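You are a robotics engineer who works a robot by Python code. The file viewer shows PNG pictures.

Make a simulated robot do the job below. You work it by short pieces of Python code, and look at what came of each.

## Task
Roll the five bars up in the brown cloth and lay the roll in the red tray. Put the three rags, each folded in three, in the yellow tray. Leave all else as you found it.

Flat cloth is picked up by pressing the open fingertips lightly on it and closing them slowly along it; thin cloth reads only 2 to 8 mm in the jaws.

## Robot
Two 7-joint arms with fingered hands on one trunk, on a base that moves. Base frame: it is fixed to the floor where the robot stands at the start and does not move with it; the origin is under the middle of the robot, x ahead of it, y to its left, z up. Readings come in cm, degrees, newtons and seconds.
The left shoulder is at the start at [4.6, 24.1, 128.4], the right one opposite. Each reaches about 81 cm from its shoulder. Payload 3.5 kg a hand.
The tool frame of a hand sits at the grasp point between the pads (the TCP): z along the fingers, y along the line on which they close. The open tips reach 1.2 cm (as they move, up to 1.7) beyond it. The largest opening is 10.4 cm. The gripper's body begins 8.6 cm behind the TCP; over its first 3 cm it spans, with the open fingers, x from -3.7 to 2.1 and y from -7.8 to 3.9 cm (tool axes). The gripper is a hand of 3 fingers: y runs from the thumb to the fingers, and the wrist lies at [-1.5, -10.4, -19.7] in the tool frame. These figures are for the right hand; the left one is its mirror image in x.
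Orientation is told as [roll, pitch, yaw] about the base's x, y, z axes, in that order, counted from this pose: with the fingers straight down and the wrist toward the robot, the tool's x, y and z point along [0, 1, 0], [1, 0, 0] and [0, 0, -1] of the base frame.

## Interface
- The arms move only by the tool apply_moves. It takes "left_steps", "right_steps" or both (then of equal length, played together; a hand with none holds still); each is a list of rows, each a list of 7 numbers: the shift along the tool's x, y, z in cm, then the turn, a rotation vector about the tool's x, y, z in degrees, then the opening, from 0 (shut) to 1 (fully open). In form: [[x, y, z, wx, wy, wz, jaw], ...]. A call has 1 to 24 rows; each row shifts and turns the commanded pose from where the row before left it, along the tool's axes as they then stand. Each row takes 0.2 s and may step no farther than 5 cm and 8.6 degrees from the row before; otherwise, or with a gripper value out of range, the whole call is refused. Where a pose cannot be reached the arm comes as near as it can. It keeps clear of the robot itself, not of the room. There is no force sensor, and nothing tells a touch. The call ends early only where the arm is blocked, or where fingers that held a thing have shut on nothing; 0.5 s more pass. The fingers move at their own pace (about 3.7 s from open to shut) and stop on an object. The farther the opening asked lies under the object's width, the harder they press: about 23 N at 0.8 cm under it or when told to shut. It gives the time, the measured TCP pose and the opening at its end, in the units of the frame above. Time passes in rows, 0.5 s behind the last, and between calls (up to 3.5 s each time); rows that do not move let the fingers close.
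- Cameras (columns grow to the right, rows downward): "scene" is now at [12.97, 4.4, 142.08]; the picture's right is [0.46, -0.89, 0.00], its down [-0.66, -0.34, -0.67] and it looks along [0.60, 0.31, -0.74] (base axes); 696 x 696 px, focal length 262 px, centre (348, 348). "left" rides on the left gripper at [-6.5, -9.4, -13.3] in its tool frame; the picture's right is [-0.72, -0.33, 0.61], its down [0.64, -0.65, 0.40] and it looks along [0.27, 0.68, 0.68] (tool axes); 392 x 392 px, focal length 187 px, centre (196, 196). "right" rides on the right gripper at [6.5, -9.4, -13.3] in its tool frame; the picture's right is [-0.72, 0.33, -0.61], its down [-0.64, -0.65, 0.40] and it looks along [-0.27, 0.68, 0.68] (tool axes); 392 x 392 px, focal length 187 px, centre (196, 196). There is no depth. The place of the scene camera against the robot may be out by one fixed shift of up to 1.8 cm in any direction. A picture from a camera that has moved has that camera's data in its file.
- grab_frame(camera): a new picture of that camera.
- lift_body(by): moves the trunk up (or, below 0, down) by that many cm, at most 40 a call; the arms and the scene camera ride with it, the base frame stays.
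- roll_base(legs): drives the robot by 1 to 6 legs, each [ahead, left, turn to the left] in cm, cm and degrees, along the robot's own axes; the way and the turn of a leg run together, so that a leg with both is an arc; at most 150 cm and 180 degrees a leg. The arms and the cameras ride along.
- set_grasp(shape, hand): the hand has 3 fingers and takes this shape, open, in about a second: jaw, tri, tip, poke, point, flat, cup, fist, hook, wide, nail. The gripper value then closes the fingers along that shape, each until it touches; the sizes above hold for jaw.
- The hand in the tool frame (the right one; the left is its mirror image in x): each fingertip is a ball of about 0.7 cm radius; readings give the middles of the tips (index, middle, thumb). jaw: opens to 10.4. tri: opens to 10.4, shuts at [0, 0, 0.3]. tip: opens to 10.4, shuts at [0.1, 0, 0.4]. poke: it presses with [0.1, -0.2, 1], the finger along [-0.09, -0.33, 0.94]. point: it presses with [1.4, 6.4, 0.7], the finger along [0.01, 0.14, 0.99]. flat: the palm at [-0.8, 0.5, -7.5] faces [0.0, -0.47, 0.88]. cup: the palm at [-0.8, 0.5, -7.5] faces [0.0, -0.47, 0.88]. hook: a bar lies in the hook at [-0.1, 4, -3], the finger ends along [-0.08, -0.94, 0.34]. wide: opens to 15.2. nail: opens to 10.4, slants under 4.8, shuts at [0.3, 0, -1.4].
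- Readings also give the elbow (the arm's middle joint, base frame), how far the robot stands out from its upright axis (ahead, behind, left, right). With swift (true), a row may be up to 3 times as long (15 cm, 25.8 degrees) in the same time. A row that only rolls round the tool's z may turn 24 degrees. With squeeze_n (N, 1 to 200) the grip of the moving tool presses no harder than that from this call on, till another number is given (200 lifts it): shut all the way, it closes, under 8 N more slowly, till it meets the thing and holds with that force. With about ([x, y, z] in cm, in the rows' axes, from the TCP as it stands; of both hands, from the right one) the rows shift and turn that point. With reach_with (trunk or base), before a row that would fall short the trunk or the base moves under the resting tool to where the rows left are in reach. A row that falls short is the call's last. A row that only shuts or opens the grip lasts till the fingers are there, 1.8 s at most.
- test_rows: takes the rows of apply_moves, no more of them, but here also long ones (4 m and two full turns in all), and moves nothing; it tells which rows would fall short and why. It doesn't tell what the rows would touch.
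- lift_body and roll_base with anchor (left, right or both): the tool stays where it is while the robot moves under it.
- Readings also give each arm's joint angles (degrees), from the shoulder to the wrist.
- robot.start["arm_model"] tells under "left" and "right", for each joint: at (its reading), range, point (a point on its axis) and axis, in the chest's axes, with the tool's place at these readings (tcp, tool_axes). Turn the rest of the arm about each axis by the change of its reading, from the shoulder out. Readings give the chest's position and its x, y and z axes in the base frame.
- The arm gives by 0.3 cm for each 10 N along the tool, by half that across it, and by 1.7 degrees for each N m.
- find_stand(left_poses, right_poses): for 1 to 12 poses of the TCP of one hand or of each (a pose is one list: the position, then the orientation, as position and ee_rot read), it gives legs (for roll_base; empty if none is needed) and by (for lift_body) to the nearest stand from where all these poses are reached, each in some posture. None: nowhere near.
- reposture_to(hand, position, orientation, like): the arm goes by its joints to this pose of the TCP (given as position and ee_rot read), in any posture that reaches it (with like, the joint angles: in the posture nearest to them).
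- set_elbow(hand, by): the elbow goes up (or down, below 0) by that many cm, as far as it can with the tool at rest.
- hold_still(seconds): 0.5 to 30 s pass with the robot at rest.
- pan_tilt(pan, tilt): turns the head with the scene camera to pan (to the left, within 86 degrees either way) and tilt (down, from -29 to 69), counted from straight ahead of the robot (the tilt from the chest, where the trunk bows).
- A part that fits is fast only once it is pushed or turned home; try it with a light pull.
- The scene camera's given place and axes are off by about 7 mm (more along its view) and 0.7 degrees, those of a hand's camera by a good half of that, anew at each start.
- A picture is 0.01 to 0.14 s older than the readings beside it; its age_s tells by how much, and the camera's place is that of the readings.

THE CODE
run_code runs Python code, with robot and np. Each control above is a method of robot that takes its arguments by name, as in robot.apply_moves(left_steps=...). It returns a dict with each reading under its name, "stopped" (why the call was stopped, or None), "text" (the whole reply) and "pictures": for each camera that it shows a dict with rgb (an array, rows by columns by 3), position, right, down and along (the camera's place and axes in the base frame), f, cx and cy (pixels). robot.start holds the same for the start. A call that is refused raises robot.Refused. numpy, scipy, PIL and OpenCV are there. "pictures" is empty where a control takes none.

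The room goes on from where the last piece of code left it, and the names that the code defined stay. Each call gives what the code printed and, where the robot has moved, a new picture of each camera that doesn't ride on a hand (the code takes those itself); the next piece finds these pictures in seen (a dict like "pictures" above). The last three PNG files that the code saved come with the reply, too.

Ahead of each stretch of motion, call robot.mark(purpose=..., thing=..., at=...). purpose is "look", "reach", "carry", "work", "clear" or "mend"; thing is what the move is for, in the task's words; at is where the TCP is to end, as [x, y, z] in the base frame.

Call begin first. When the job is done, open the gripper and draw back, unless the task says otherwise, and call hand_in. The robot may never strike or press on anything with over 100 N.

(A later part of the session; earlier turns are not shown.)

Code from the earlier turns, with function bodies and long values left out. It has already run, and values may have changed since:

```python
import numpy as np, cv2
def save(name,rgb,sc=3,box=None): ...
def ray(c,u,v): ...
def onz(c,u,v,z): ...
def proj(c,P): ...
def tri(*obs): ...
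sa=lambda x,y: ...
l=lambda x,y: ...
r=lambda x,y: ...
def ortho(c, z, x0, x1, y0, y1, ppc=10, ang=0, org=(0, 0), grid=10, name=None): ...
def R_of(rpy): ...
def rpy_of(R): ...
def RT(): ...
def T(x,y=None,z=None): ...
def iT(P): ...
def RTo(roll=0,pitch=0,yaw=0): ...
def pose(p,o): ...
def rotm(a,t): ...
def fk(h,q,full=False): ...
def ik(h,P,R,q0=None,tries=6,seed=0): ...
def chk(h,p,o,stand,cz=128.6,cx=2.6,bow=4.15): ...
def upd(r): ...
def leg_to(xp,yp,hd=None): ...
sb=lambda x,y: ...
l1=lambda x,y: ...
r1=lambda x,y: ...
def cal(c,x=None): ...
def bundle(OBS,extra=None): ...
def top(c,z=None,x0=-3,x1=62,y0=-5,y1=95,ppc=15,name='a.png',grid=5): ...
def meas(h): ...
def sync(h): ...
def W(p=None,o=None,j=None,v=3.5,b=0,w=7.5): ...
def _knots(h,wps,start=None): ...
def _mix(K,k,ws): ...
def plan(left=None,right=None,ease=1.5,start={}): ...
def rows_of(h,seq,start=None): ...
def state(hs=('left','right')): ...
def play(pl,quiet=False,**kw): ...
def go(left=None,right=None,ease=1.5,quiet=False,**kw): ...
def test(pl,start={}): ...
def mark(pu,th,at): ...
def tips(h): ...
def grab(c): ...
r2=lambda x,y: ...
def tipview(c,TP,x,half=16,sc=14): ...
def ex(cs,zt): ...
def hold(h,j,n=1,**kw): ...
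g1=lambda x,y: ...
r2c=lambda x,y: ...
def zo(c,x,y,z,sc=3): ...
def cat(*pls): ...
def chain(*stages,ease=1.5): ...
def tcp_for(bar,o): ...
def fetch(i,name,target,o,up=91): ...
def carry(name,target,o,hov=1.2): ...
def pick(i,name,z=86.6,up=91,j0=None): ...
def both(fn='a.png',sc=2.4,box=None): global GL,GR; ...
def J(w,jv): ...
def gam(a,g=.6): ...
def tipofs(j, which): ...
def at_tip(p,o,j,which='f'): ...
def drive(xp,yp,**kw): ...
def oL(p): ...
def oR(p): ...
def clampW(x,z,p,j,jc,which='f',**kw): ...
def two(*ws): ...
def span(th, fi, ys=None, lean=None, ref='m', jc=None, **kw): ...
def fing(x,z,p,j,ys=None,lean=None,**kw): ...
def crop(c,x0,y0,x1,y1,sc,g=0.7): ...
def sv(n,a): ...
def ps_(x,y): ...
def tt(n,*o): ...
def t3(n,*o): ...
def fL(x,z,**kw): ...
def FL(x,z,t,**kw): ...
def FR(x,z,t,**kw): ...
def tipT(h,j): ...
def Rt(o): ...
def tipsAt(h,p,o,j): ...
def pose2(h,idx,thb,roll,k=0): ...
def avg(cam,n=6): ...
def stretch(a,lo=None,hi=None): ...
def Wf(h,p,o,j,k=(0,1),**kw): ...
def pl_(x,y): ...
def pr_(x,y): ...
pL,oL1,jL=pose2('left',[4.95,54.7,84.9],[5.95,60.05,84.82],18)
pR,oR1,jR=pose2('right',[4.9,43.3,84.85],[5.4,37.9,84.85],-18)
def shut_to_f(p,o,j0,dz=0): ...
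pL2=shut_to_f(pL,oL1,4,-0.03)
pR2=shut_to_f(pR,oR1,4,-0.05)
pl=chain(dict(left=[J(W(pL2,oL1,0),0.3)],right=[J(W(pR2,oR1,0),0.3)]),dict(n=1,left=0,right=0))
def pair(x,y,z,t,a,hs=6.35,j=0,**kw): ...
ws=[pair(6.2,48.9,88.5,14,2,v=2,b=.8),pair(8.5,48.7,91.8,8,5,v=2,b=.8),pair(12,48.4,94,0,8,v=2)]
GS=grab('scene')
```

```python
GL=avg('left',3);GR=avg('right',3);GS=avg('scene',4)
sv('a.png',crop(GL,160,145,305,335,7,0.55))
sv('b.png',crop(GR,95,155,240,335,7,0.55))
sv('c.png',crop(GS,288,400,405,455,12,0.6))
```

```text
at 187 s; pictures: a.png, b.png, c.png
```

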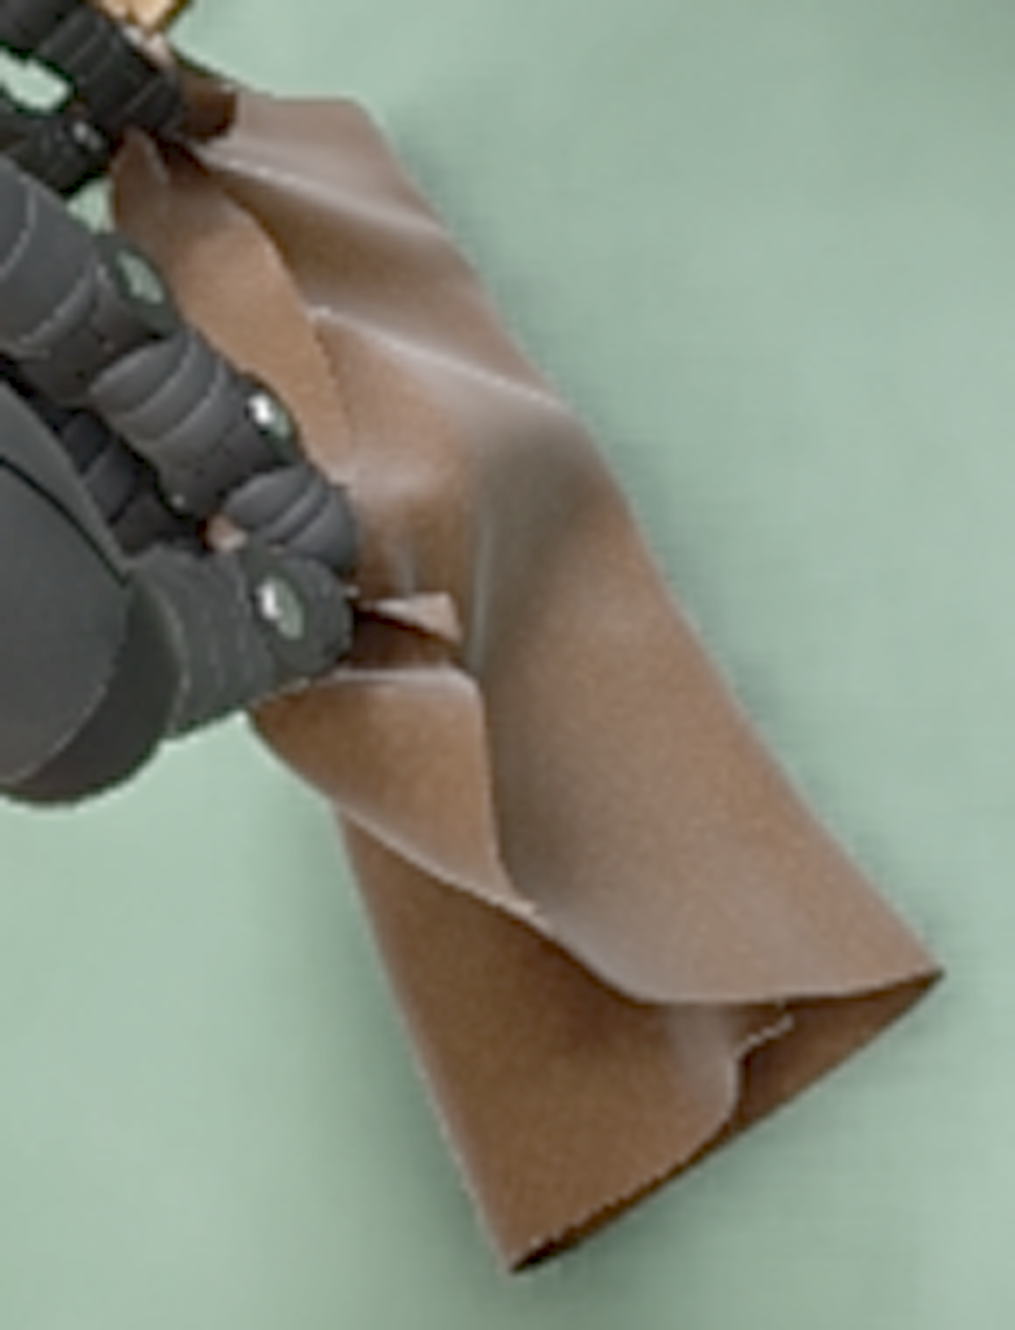

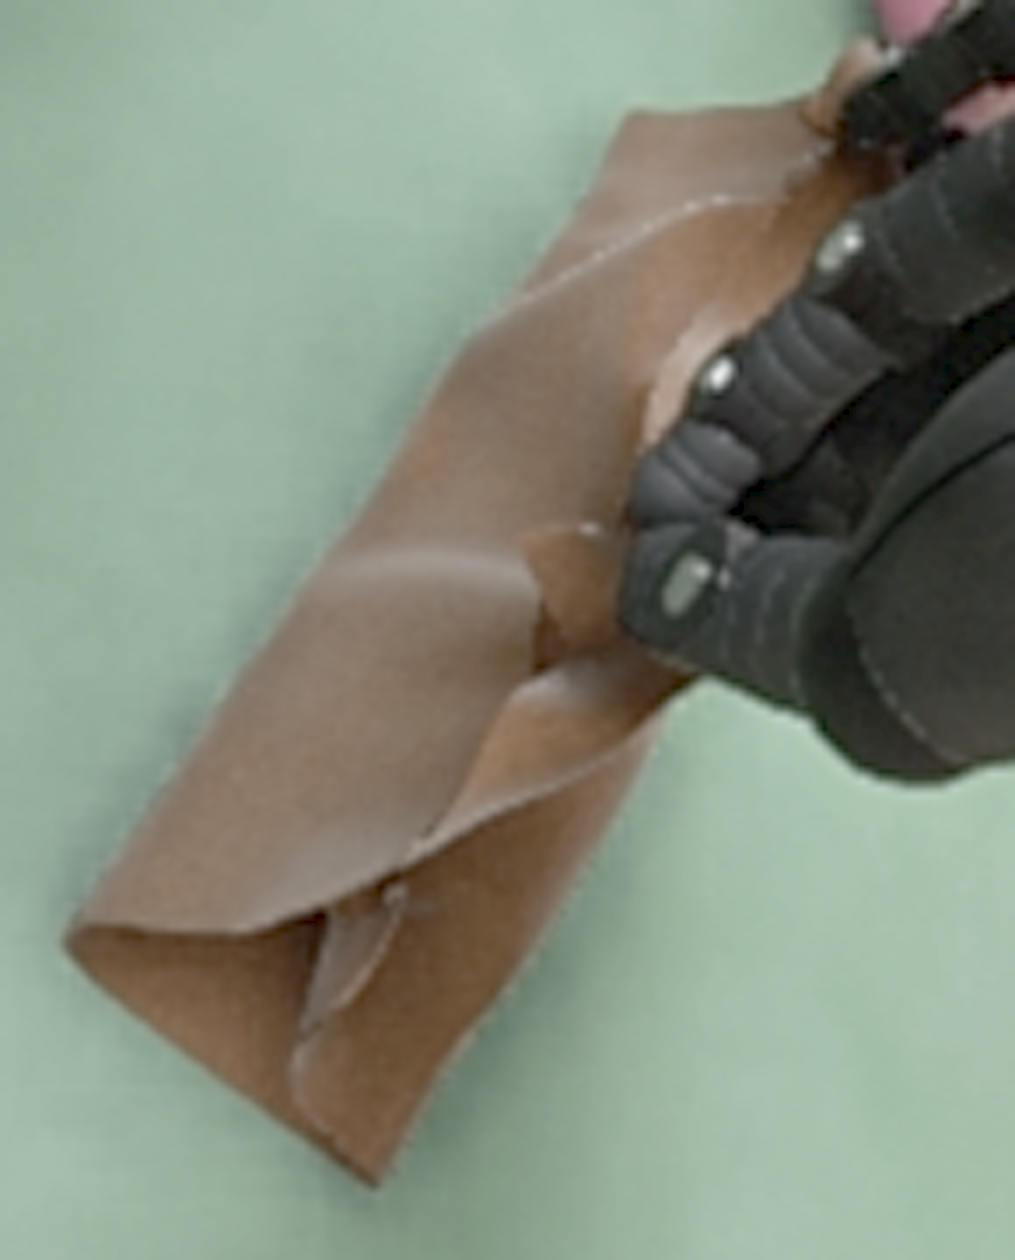

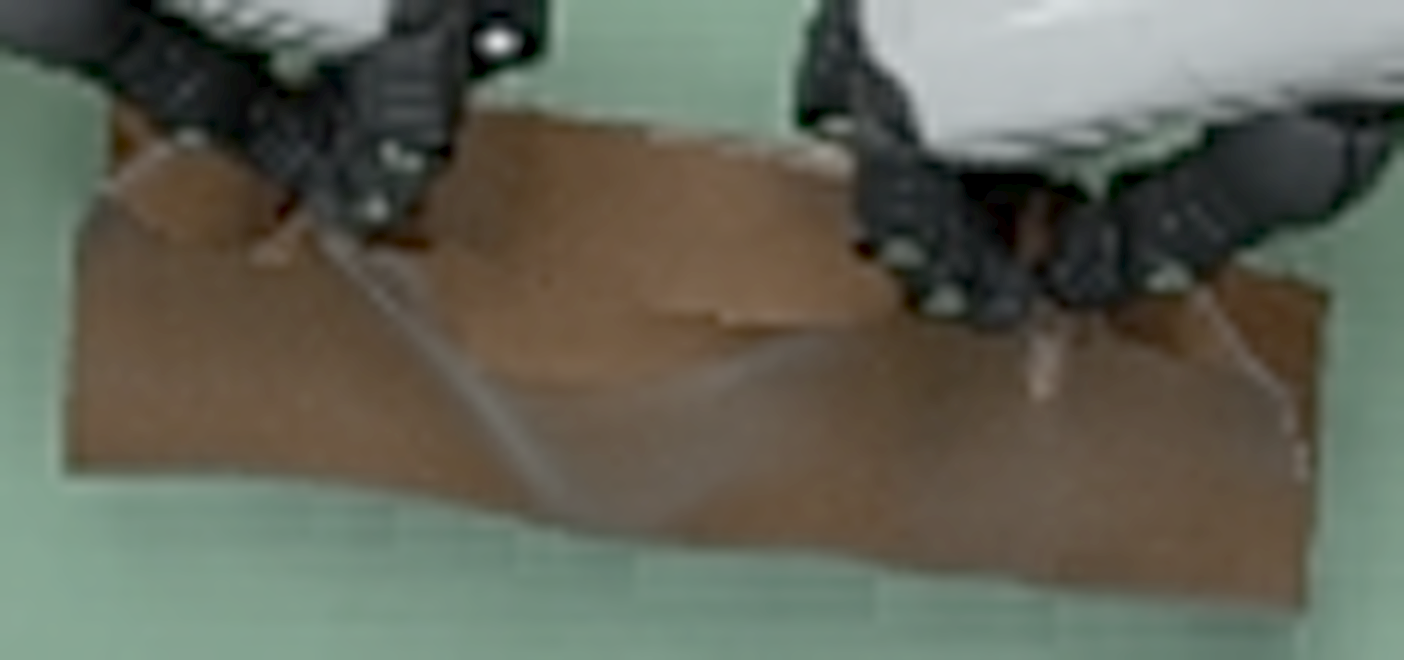

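```python
ws=[pair(22.6,47.9,92.0,-14,9,hs=7.0,v=2,b=.8),pair(25.2,47.6,88.9,-24,9,hs=7.3,v=1.8,b=.8),pair(26.2,47.5,86.6,-28,9,hs=7.3,v=1.4)]
pl=plan(left=[w[0] for w in ws],right=[w[1] for w in ws]); print(test(pl))
play(pl)
both('a.png')
GS=avg('scene',3); a=top(GS,85.4,x0=8,x1=36,y0=30,y1=66,ppc=36,name=None,grid=5); sv('b.png',gam(a,0.7))
```

```text
8 rows: every row is in reach
left fingertips at the last pose, as now bent (base frame): [[65.0, 60.3, 86.6], [66.6, 60.9, 85.9], [65.6, 61.4, 86.5]]
right fingertips at the last pose, as now bent (base frame): [[66.9, 47.6, 86.6], [68.4, 47.7, 85.9], [67.7, 46.4, 86.6]]
None
rows 8 clock 192.5 wall 16
  left [27.28 54.72 86.68] [-27.6  -2.4 -95.6] grip 0.0 dP [-0.06  0.01  0.08] dR 0.5 q [ 56  12 -61  45  98 -86 -66] elb [ 14.  76. 111.]
  right [25.02 40.24 86.62] [27.9 -2.5 84.3] grip 0.23 dP [-0.04 -0.05  0.02] dR 0.3 q [ 64  27 -90  65 122 -62 -57] elb [ 14.  13. 114.]
at 193 s; pictures: scene, a.png, b.png
```

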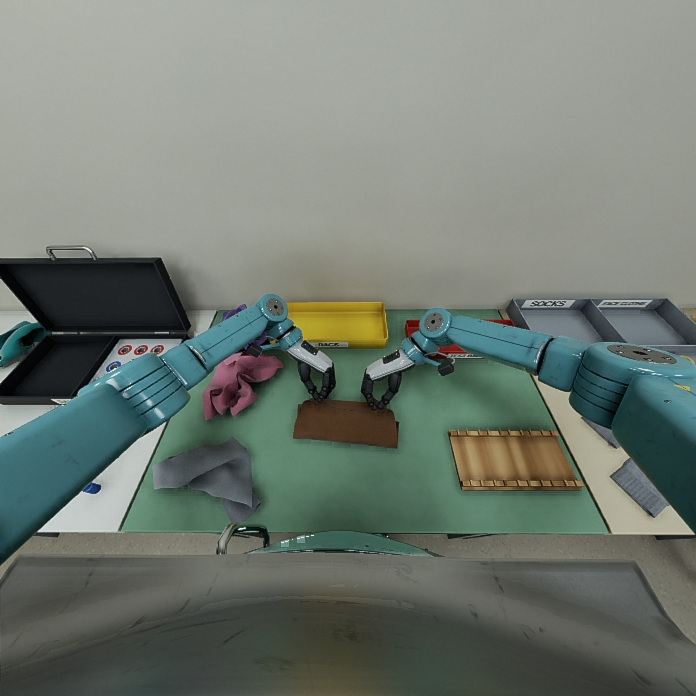

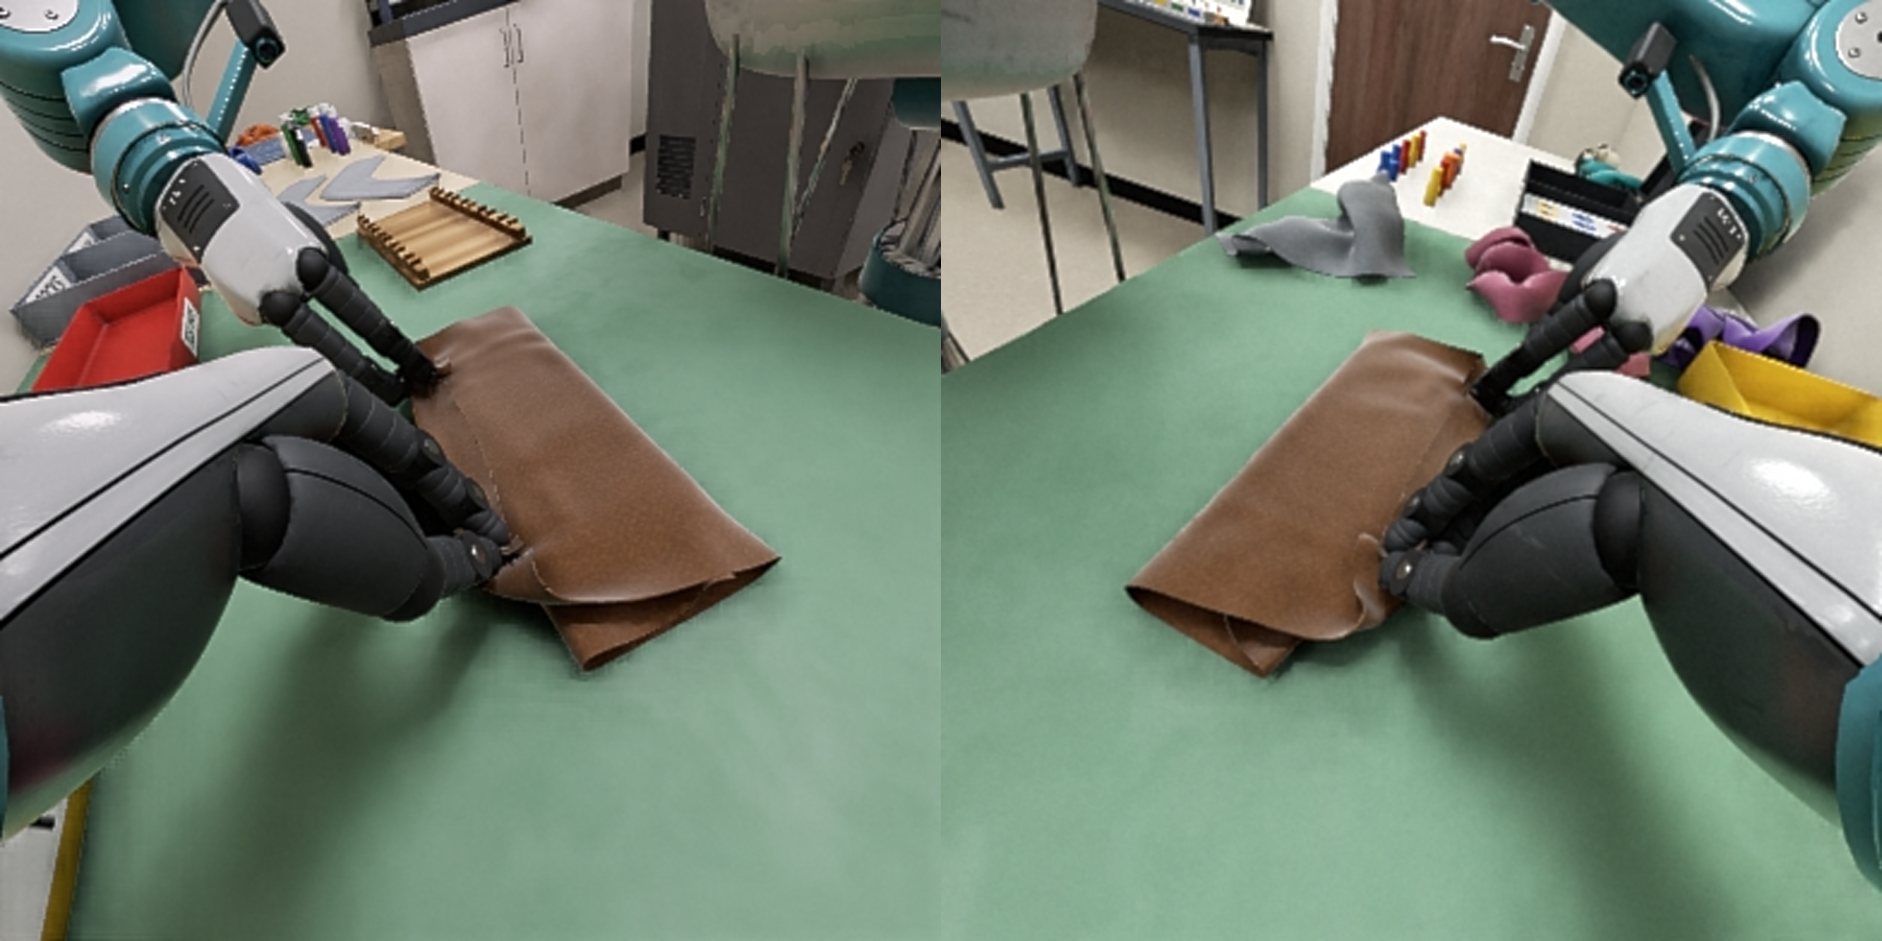

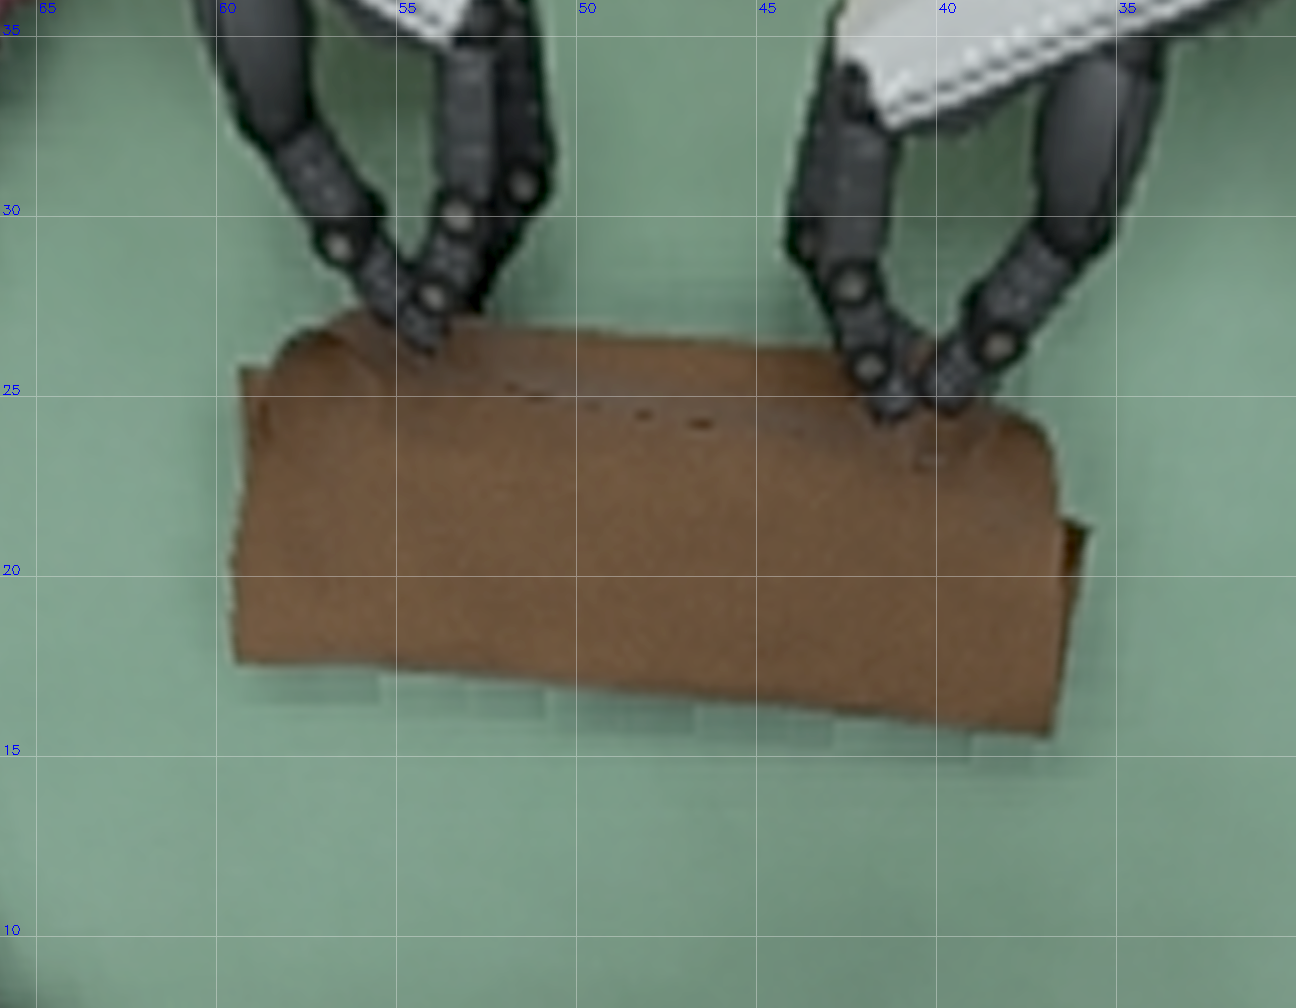

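```python
mark('clear','brown cloth',[21.5,55.6,91])
Lw=[W([26.9,54.7,86.0],[-31,-2.5,-95.4],0,v=0.8),J(W([27.1,56.0,86.0],[-31,-2.5,-95.4],3.0),0.55),W([28.0,56.8,88.8],[-22,-1,-82],4.2,v=2,b=1),W([22,55.8,91.5],[-9,0,-8],8.5)]
Rw=[W([24.4,40.3,86.0],[31,-2.5,84.6],0,v=0.8),J(W([24.2,39.0,86.0],[31,-2.5,84.6],3.0),0.55),W([25.0,38.6,88.8],[22,-1,70],4.2,v=2,b=1),W([20,40.8,91.5],[9,0,-8],8.5)]
pl=plan(left=Lw,right=Rw); print(test(pl))
play(pl)
both('a.png')
GS=avg('scene',3); a=top(GS,85.4,x0=8,x1=36,y0=30,y1=66,ppc=36,name=None,grid=5); sv('b.png',gam(a,0.7))
```

```text
21 rows: every row is in reach
left fingertips at the last pose, as now bent (base frame): [[61.1, 60.1, 91.2], [60.7, 61.8, 90.9], [60.2, 60.7, 91.4]]
right fingertips at the last pose, as now bent (base frame): [[63.7, 46.5, 91.2], [63.5, 44.8, 91.0], [62.3, 45.9, 91.4]]
None
rows 21 clock 198.0 wall 16
  left [22.02 55.8  91.58] [-9.  -0.1 -7.9] grip 8.58 dP [ 0.02 -0.    0.08] dR 0.1 q [ 27  34 -58 128  10 -82  63] elb [  1.  87. 105.]
  right [19.95 40.81 91.56] [ 9.  -0.2 -8. ] grip 8.46 dP [-0.05  0.01  0.06] dR 0.2 q [ 52  34 -90 130  10 -94 103] elb [  9.  10. 111.]
at 198 s; pictures: scene, a.png, b.png
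```

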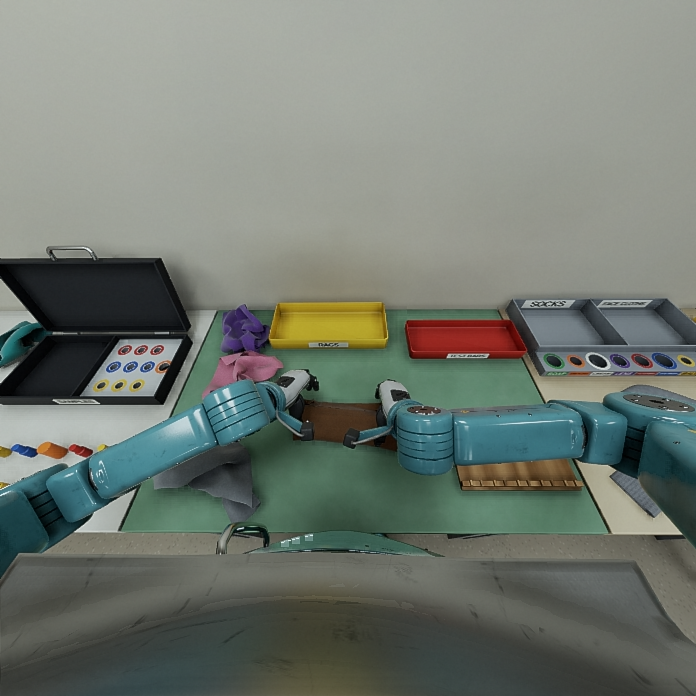

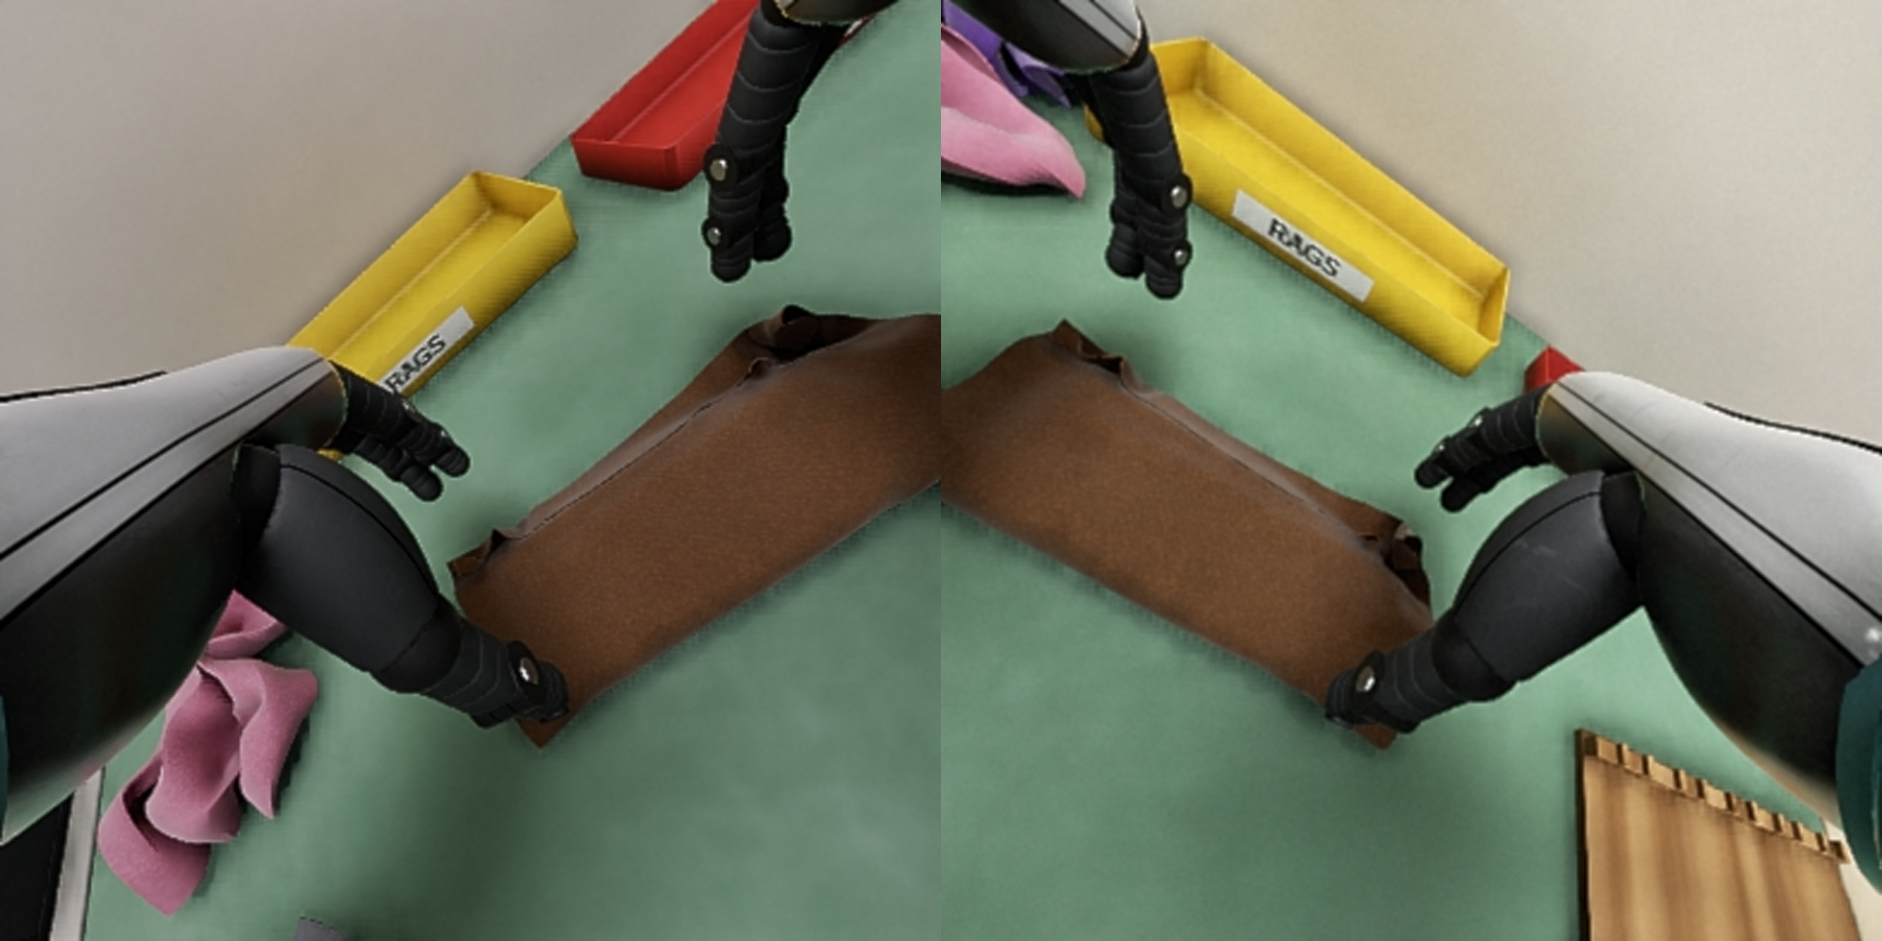

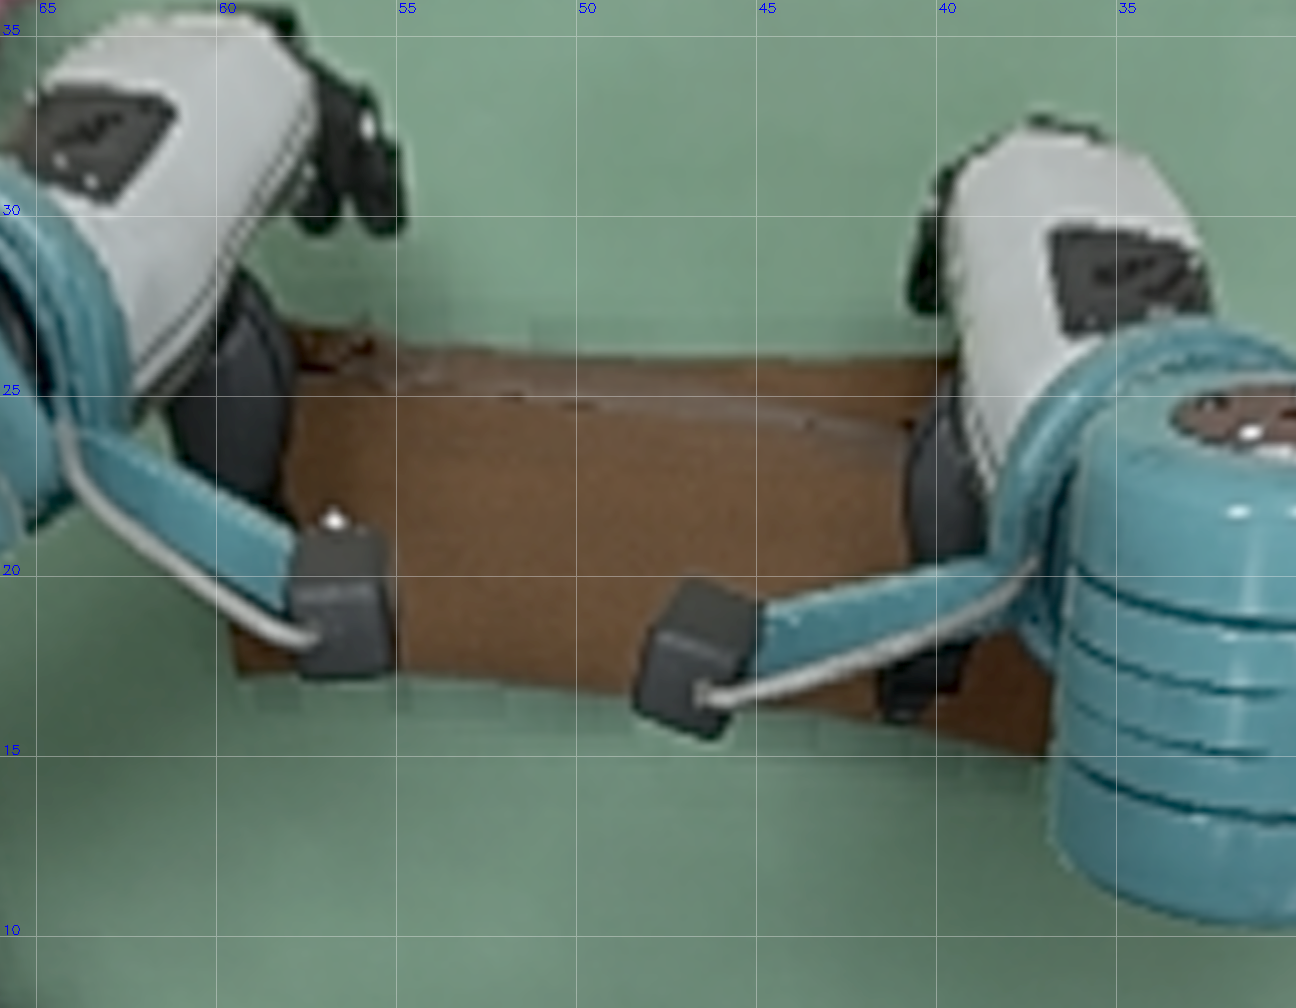

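```python
GL=avg('left',3);GR=avg('right',3)
sv('a.png',crop(GL,175,115,392,320,6,0.5))
sv('b.png',crop(GR,0,120,217,325,6,0.5))
a=top(GL,85.6,x0=12,x1=30,y0=32,y1=64,ppc=40,name=None,grid=2);b=top(GR,85.6,x0=12,x1=30,y0=32,y1=64,ppc=40,name=None,grid=2)
sv('c.png',gam(np.vstack([a,b]),0.55))
print(iT(cal(GL)['position']),iT(cal(GR)['position']))
```

```text
[ 12.45861401  52.77841267 105.07899129] [ 11.40688065  46.86883959 105.5087647 ]
at 198 s; pictures: a.png, b.png, c.png
```

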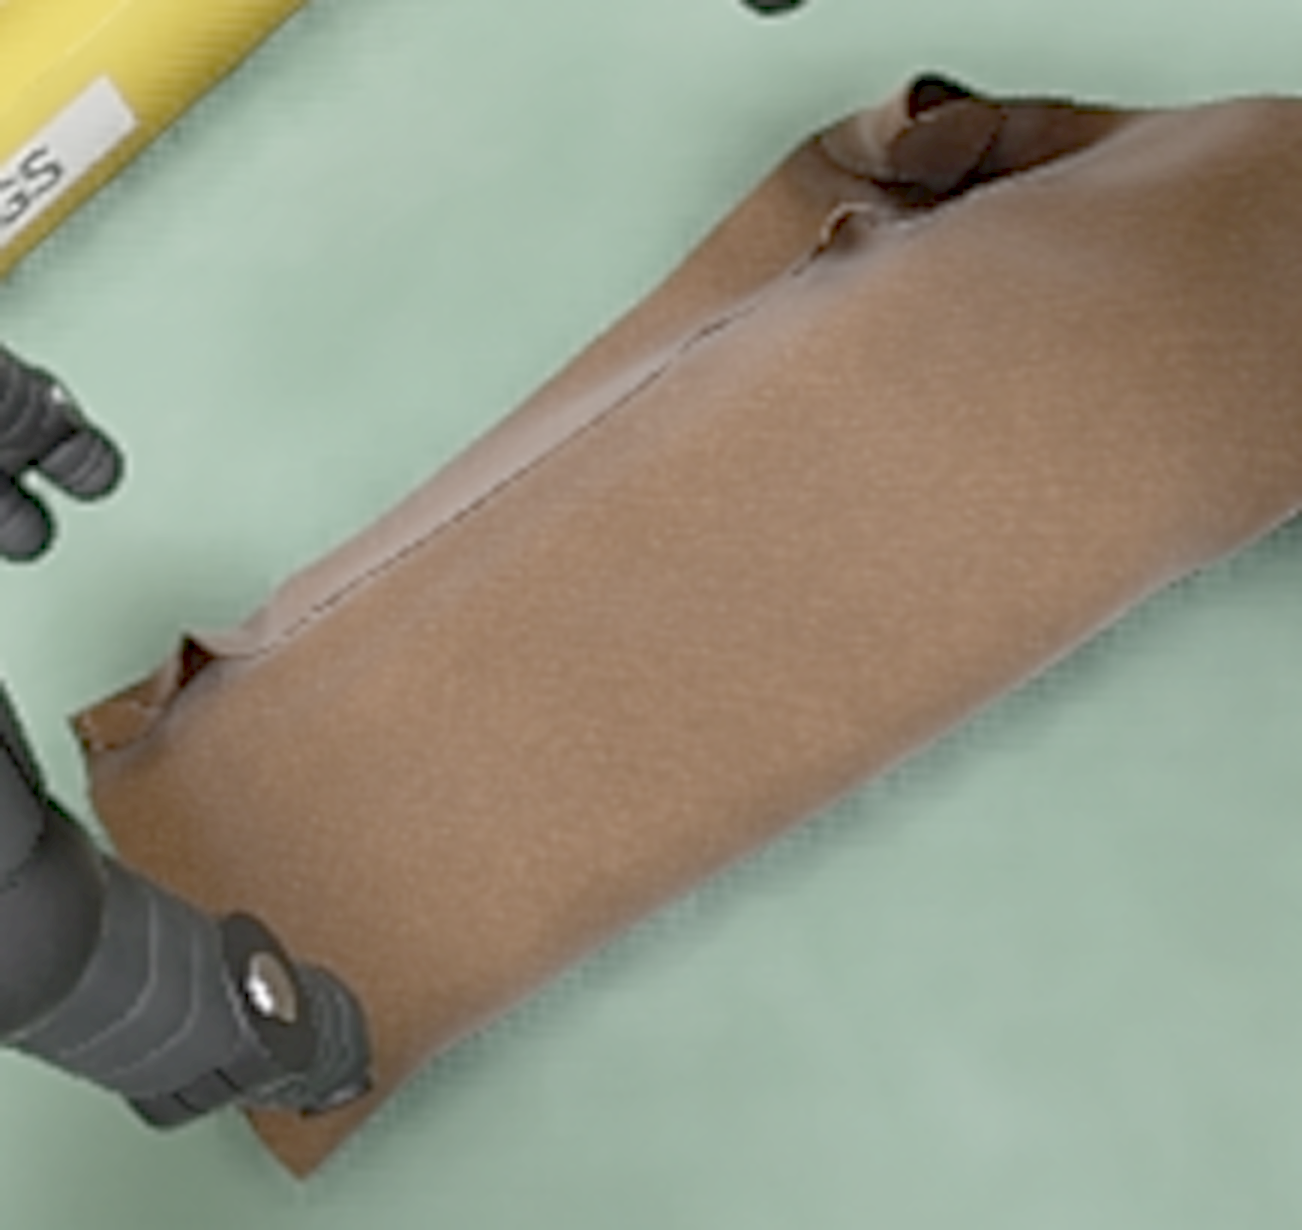

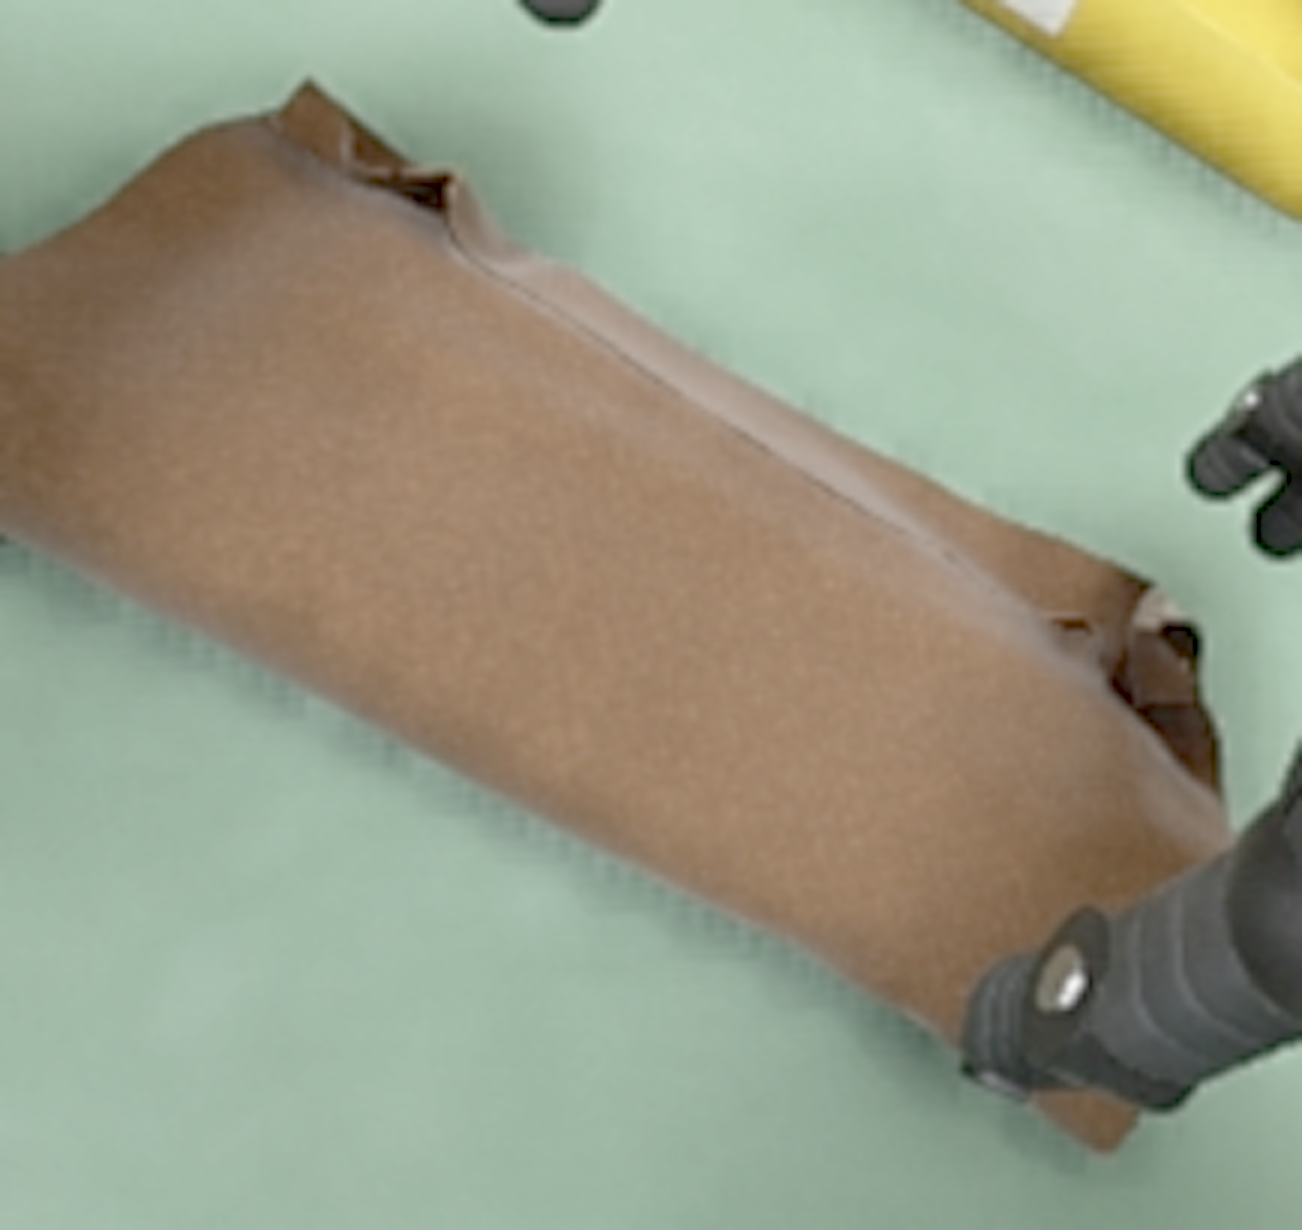

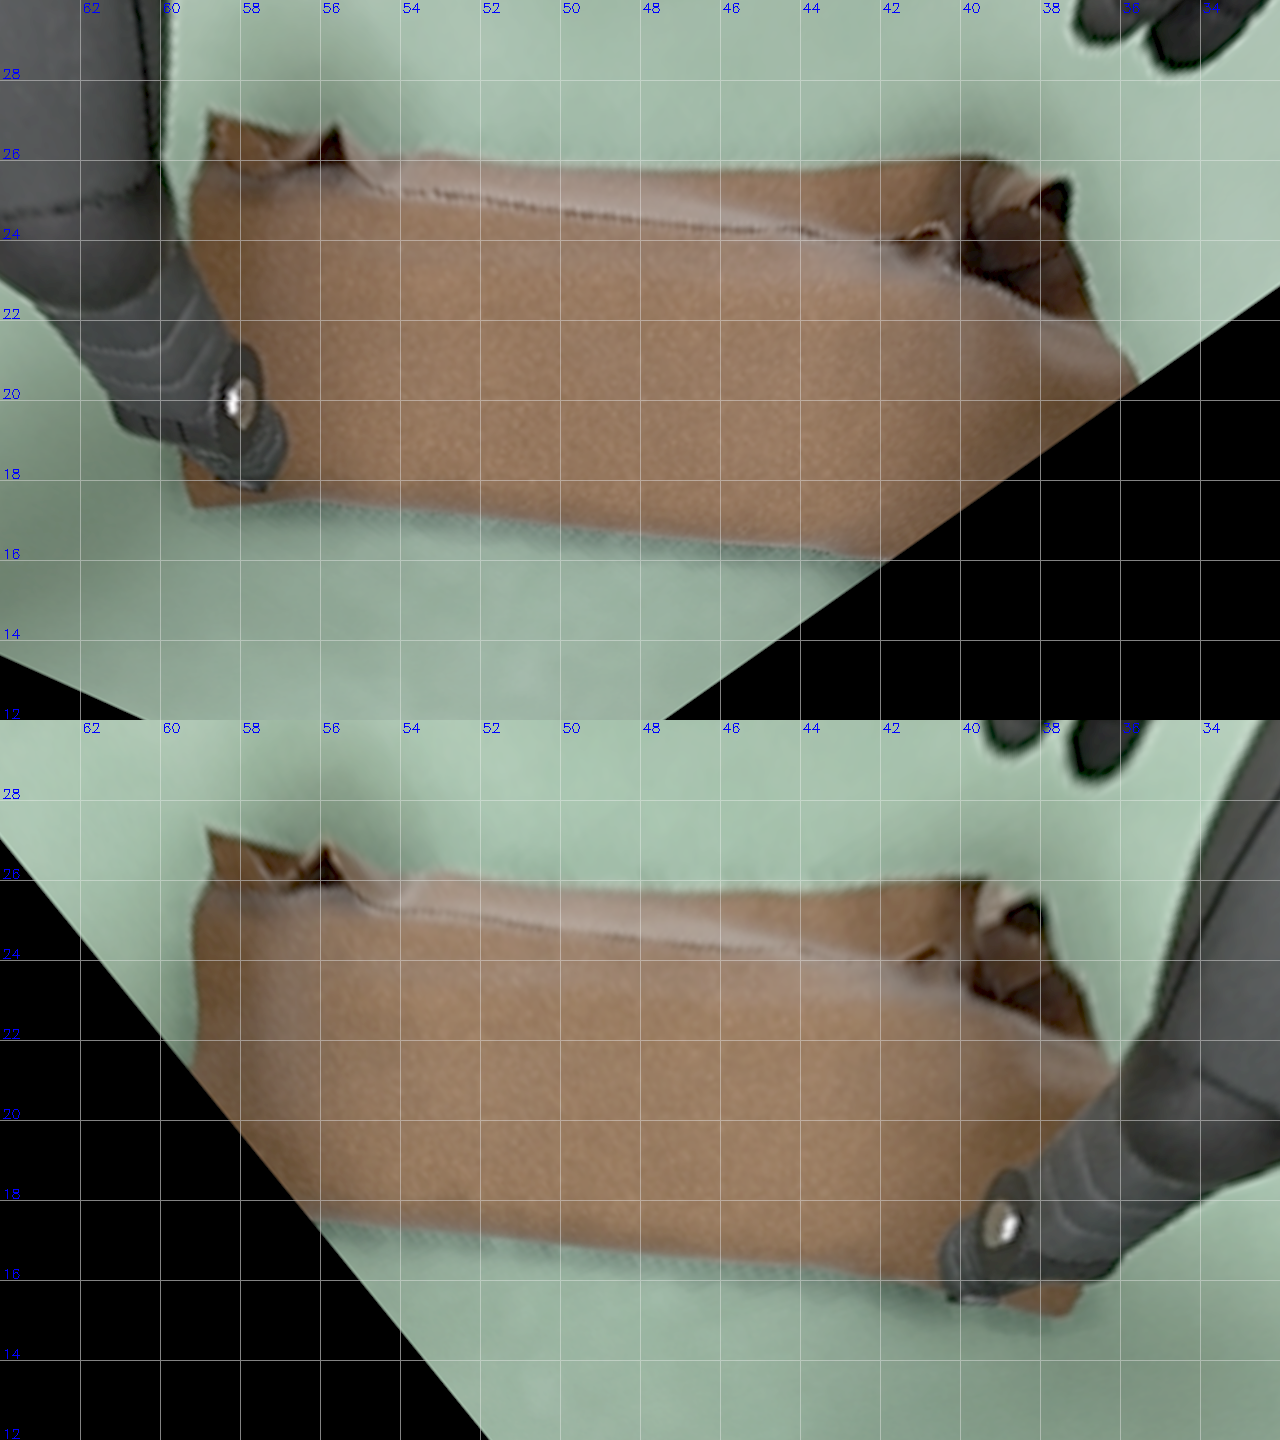

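```python
cl,cr=cal(GL),cal(GR)
def pl_(x,y): return (cl,175+(x+.5)/6-.5,115+(y+.5)/6-.5)
def pr_(x,y): return (cr,0+(x+.5)/6-.5,120+(y+.5)/6-.5)
t3('L pleat apex',pl_(188,636),pr_(455,176))
t3('L corner A',pl_(70,718),pr_(309,78))
t3('L pleat foot',pl_(172,695),pr_(352,178))
t3('R small pleat',pl_(845,208),pr_(1072,621))
t3('R ear top',pl_(935,78),pr_(1190,626))
t3('R A end',pl_(815,135),pr_(1155,585))
t3('L hem bend',pl_(262,657),pr_(470,255))
GS=avg('scene',4); sv('a.png',crop(GS,295,392,395,450,13,0.55))
```

```text
L pleat apex [26.18 55.43 86.52] [0.0, 0.0]
L corner A [26.93 58.61 86.07] [0.01, 0.01]
L pleat foot [24.79 56.28 87.1 ] [0.13, 0.13]
R small pleat [23.45 41.38 86.98] [0.1, 0.1]
R ear top [23.42 39.58 88.52] [0.02, 0.02]
R A end [25.97 39.46 85.8 ] [0.03, 0.03]
L hem bend [25.22 54.56 85.74] [0.06, 0.06]
at 198 s; pictures: a.png
```

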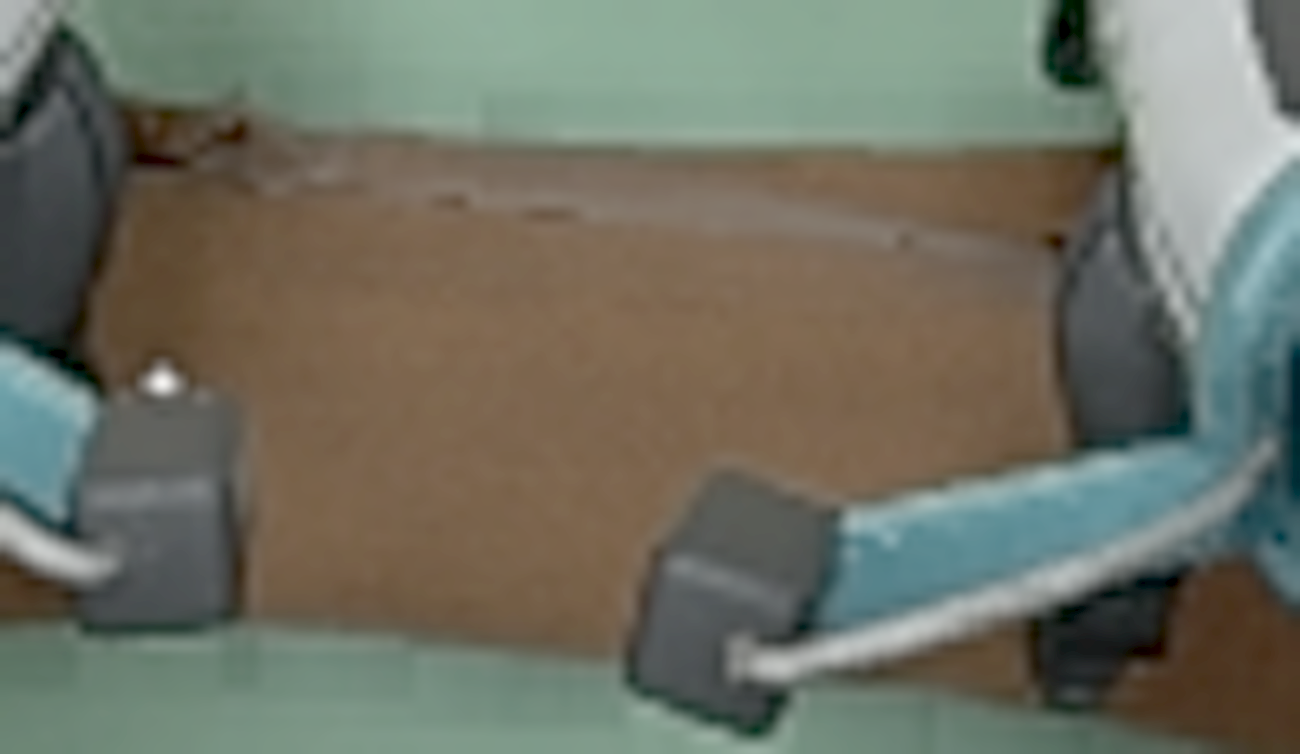

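```python
oA,oB=[-9,11,-8],[9,11,-8]
PLp=[(23.4,56.1,88.0),(23.9,56.05,86.7),(25.5,55.9,86.3),(27.1,55.7,85.9),(29.0,55.5,85.2),(28.8,55.3,87.8)]
PRp=[(21.0,40.8,88.8),(21.5,40.7,87.4),(23.5,40.5,86.9),(25.8,40.3,86.2),(28.4,40.0,85.25),(28.0,40.4,87.8)]
vs=[2.2,1.2,1.0,1.0,1.0,1.6]; bs=[.6,.3,.4,.4,.3,0]
Lw=[Wf('left',p,oA,8.5,v=v,b=b) for p,v,b in zip(PLp,vs,bs)]
Rw=[Wf('right',p,oB,8.5,v=v,b=b) for p,v,b in zip(PRp,vs,bs)]
pl=plan(left=Lw,right=Rw); print(test(pl))
mark('work','brown cloth',[24,56,88.8])
play(pl)
GL=avg('left',3);GR=avg('right',3)
a=top(GL,85.3,x0=12,x1=32,y0=32,y1=64,ppc=36,name=None,grid=2);b=top(GR,85.3,x0=12,x1=32,y0=32,y1=64,ppc=36,name=None,grid=2)
sv('c.png',gam(np.vstack([a,b]),0.55)); both('a.png')
```

```text
14 rows: every row is in reach
left fingertips at the last pose, as now bent (base frame): [[67.1, 61.4, 87.9], [66.8, 63.1, 87.7], [57.2, 60.4, 89.9]]
right fingertips at the last pose, as now bent (base frame): [[70.5, 48.6, 87.9], [70.6, 46.9, 87.7], [60.9, 46.4, 89.9]]
None
rows 14 clock 201.3 wall 8
  left [24.02 55.78 89.2 ] [-8.8 11.  -7.8] grip 8.58 dP [-0.02 -0.    0.05] dR 0.3 q [ 32  29 -55 116  24 -84  57] elb [  4.  85. 105.]
  right [23.21 41.22 89.21] [ 9.2 11.  -8. ] grip 8.46 dP [-0.08 -0.03  0.06] dR 0.2 q [ 55  32 -85 118  27 -84  96] elb [ 10.  10. 111.]
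at 201 s; pictures: scene, c.png, a.png
```

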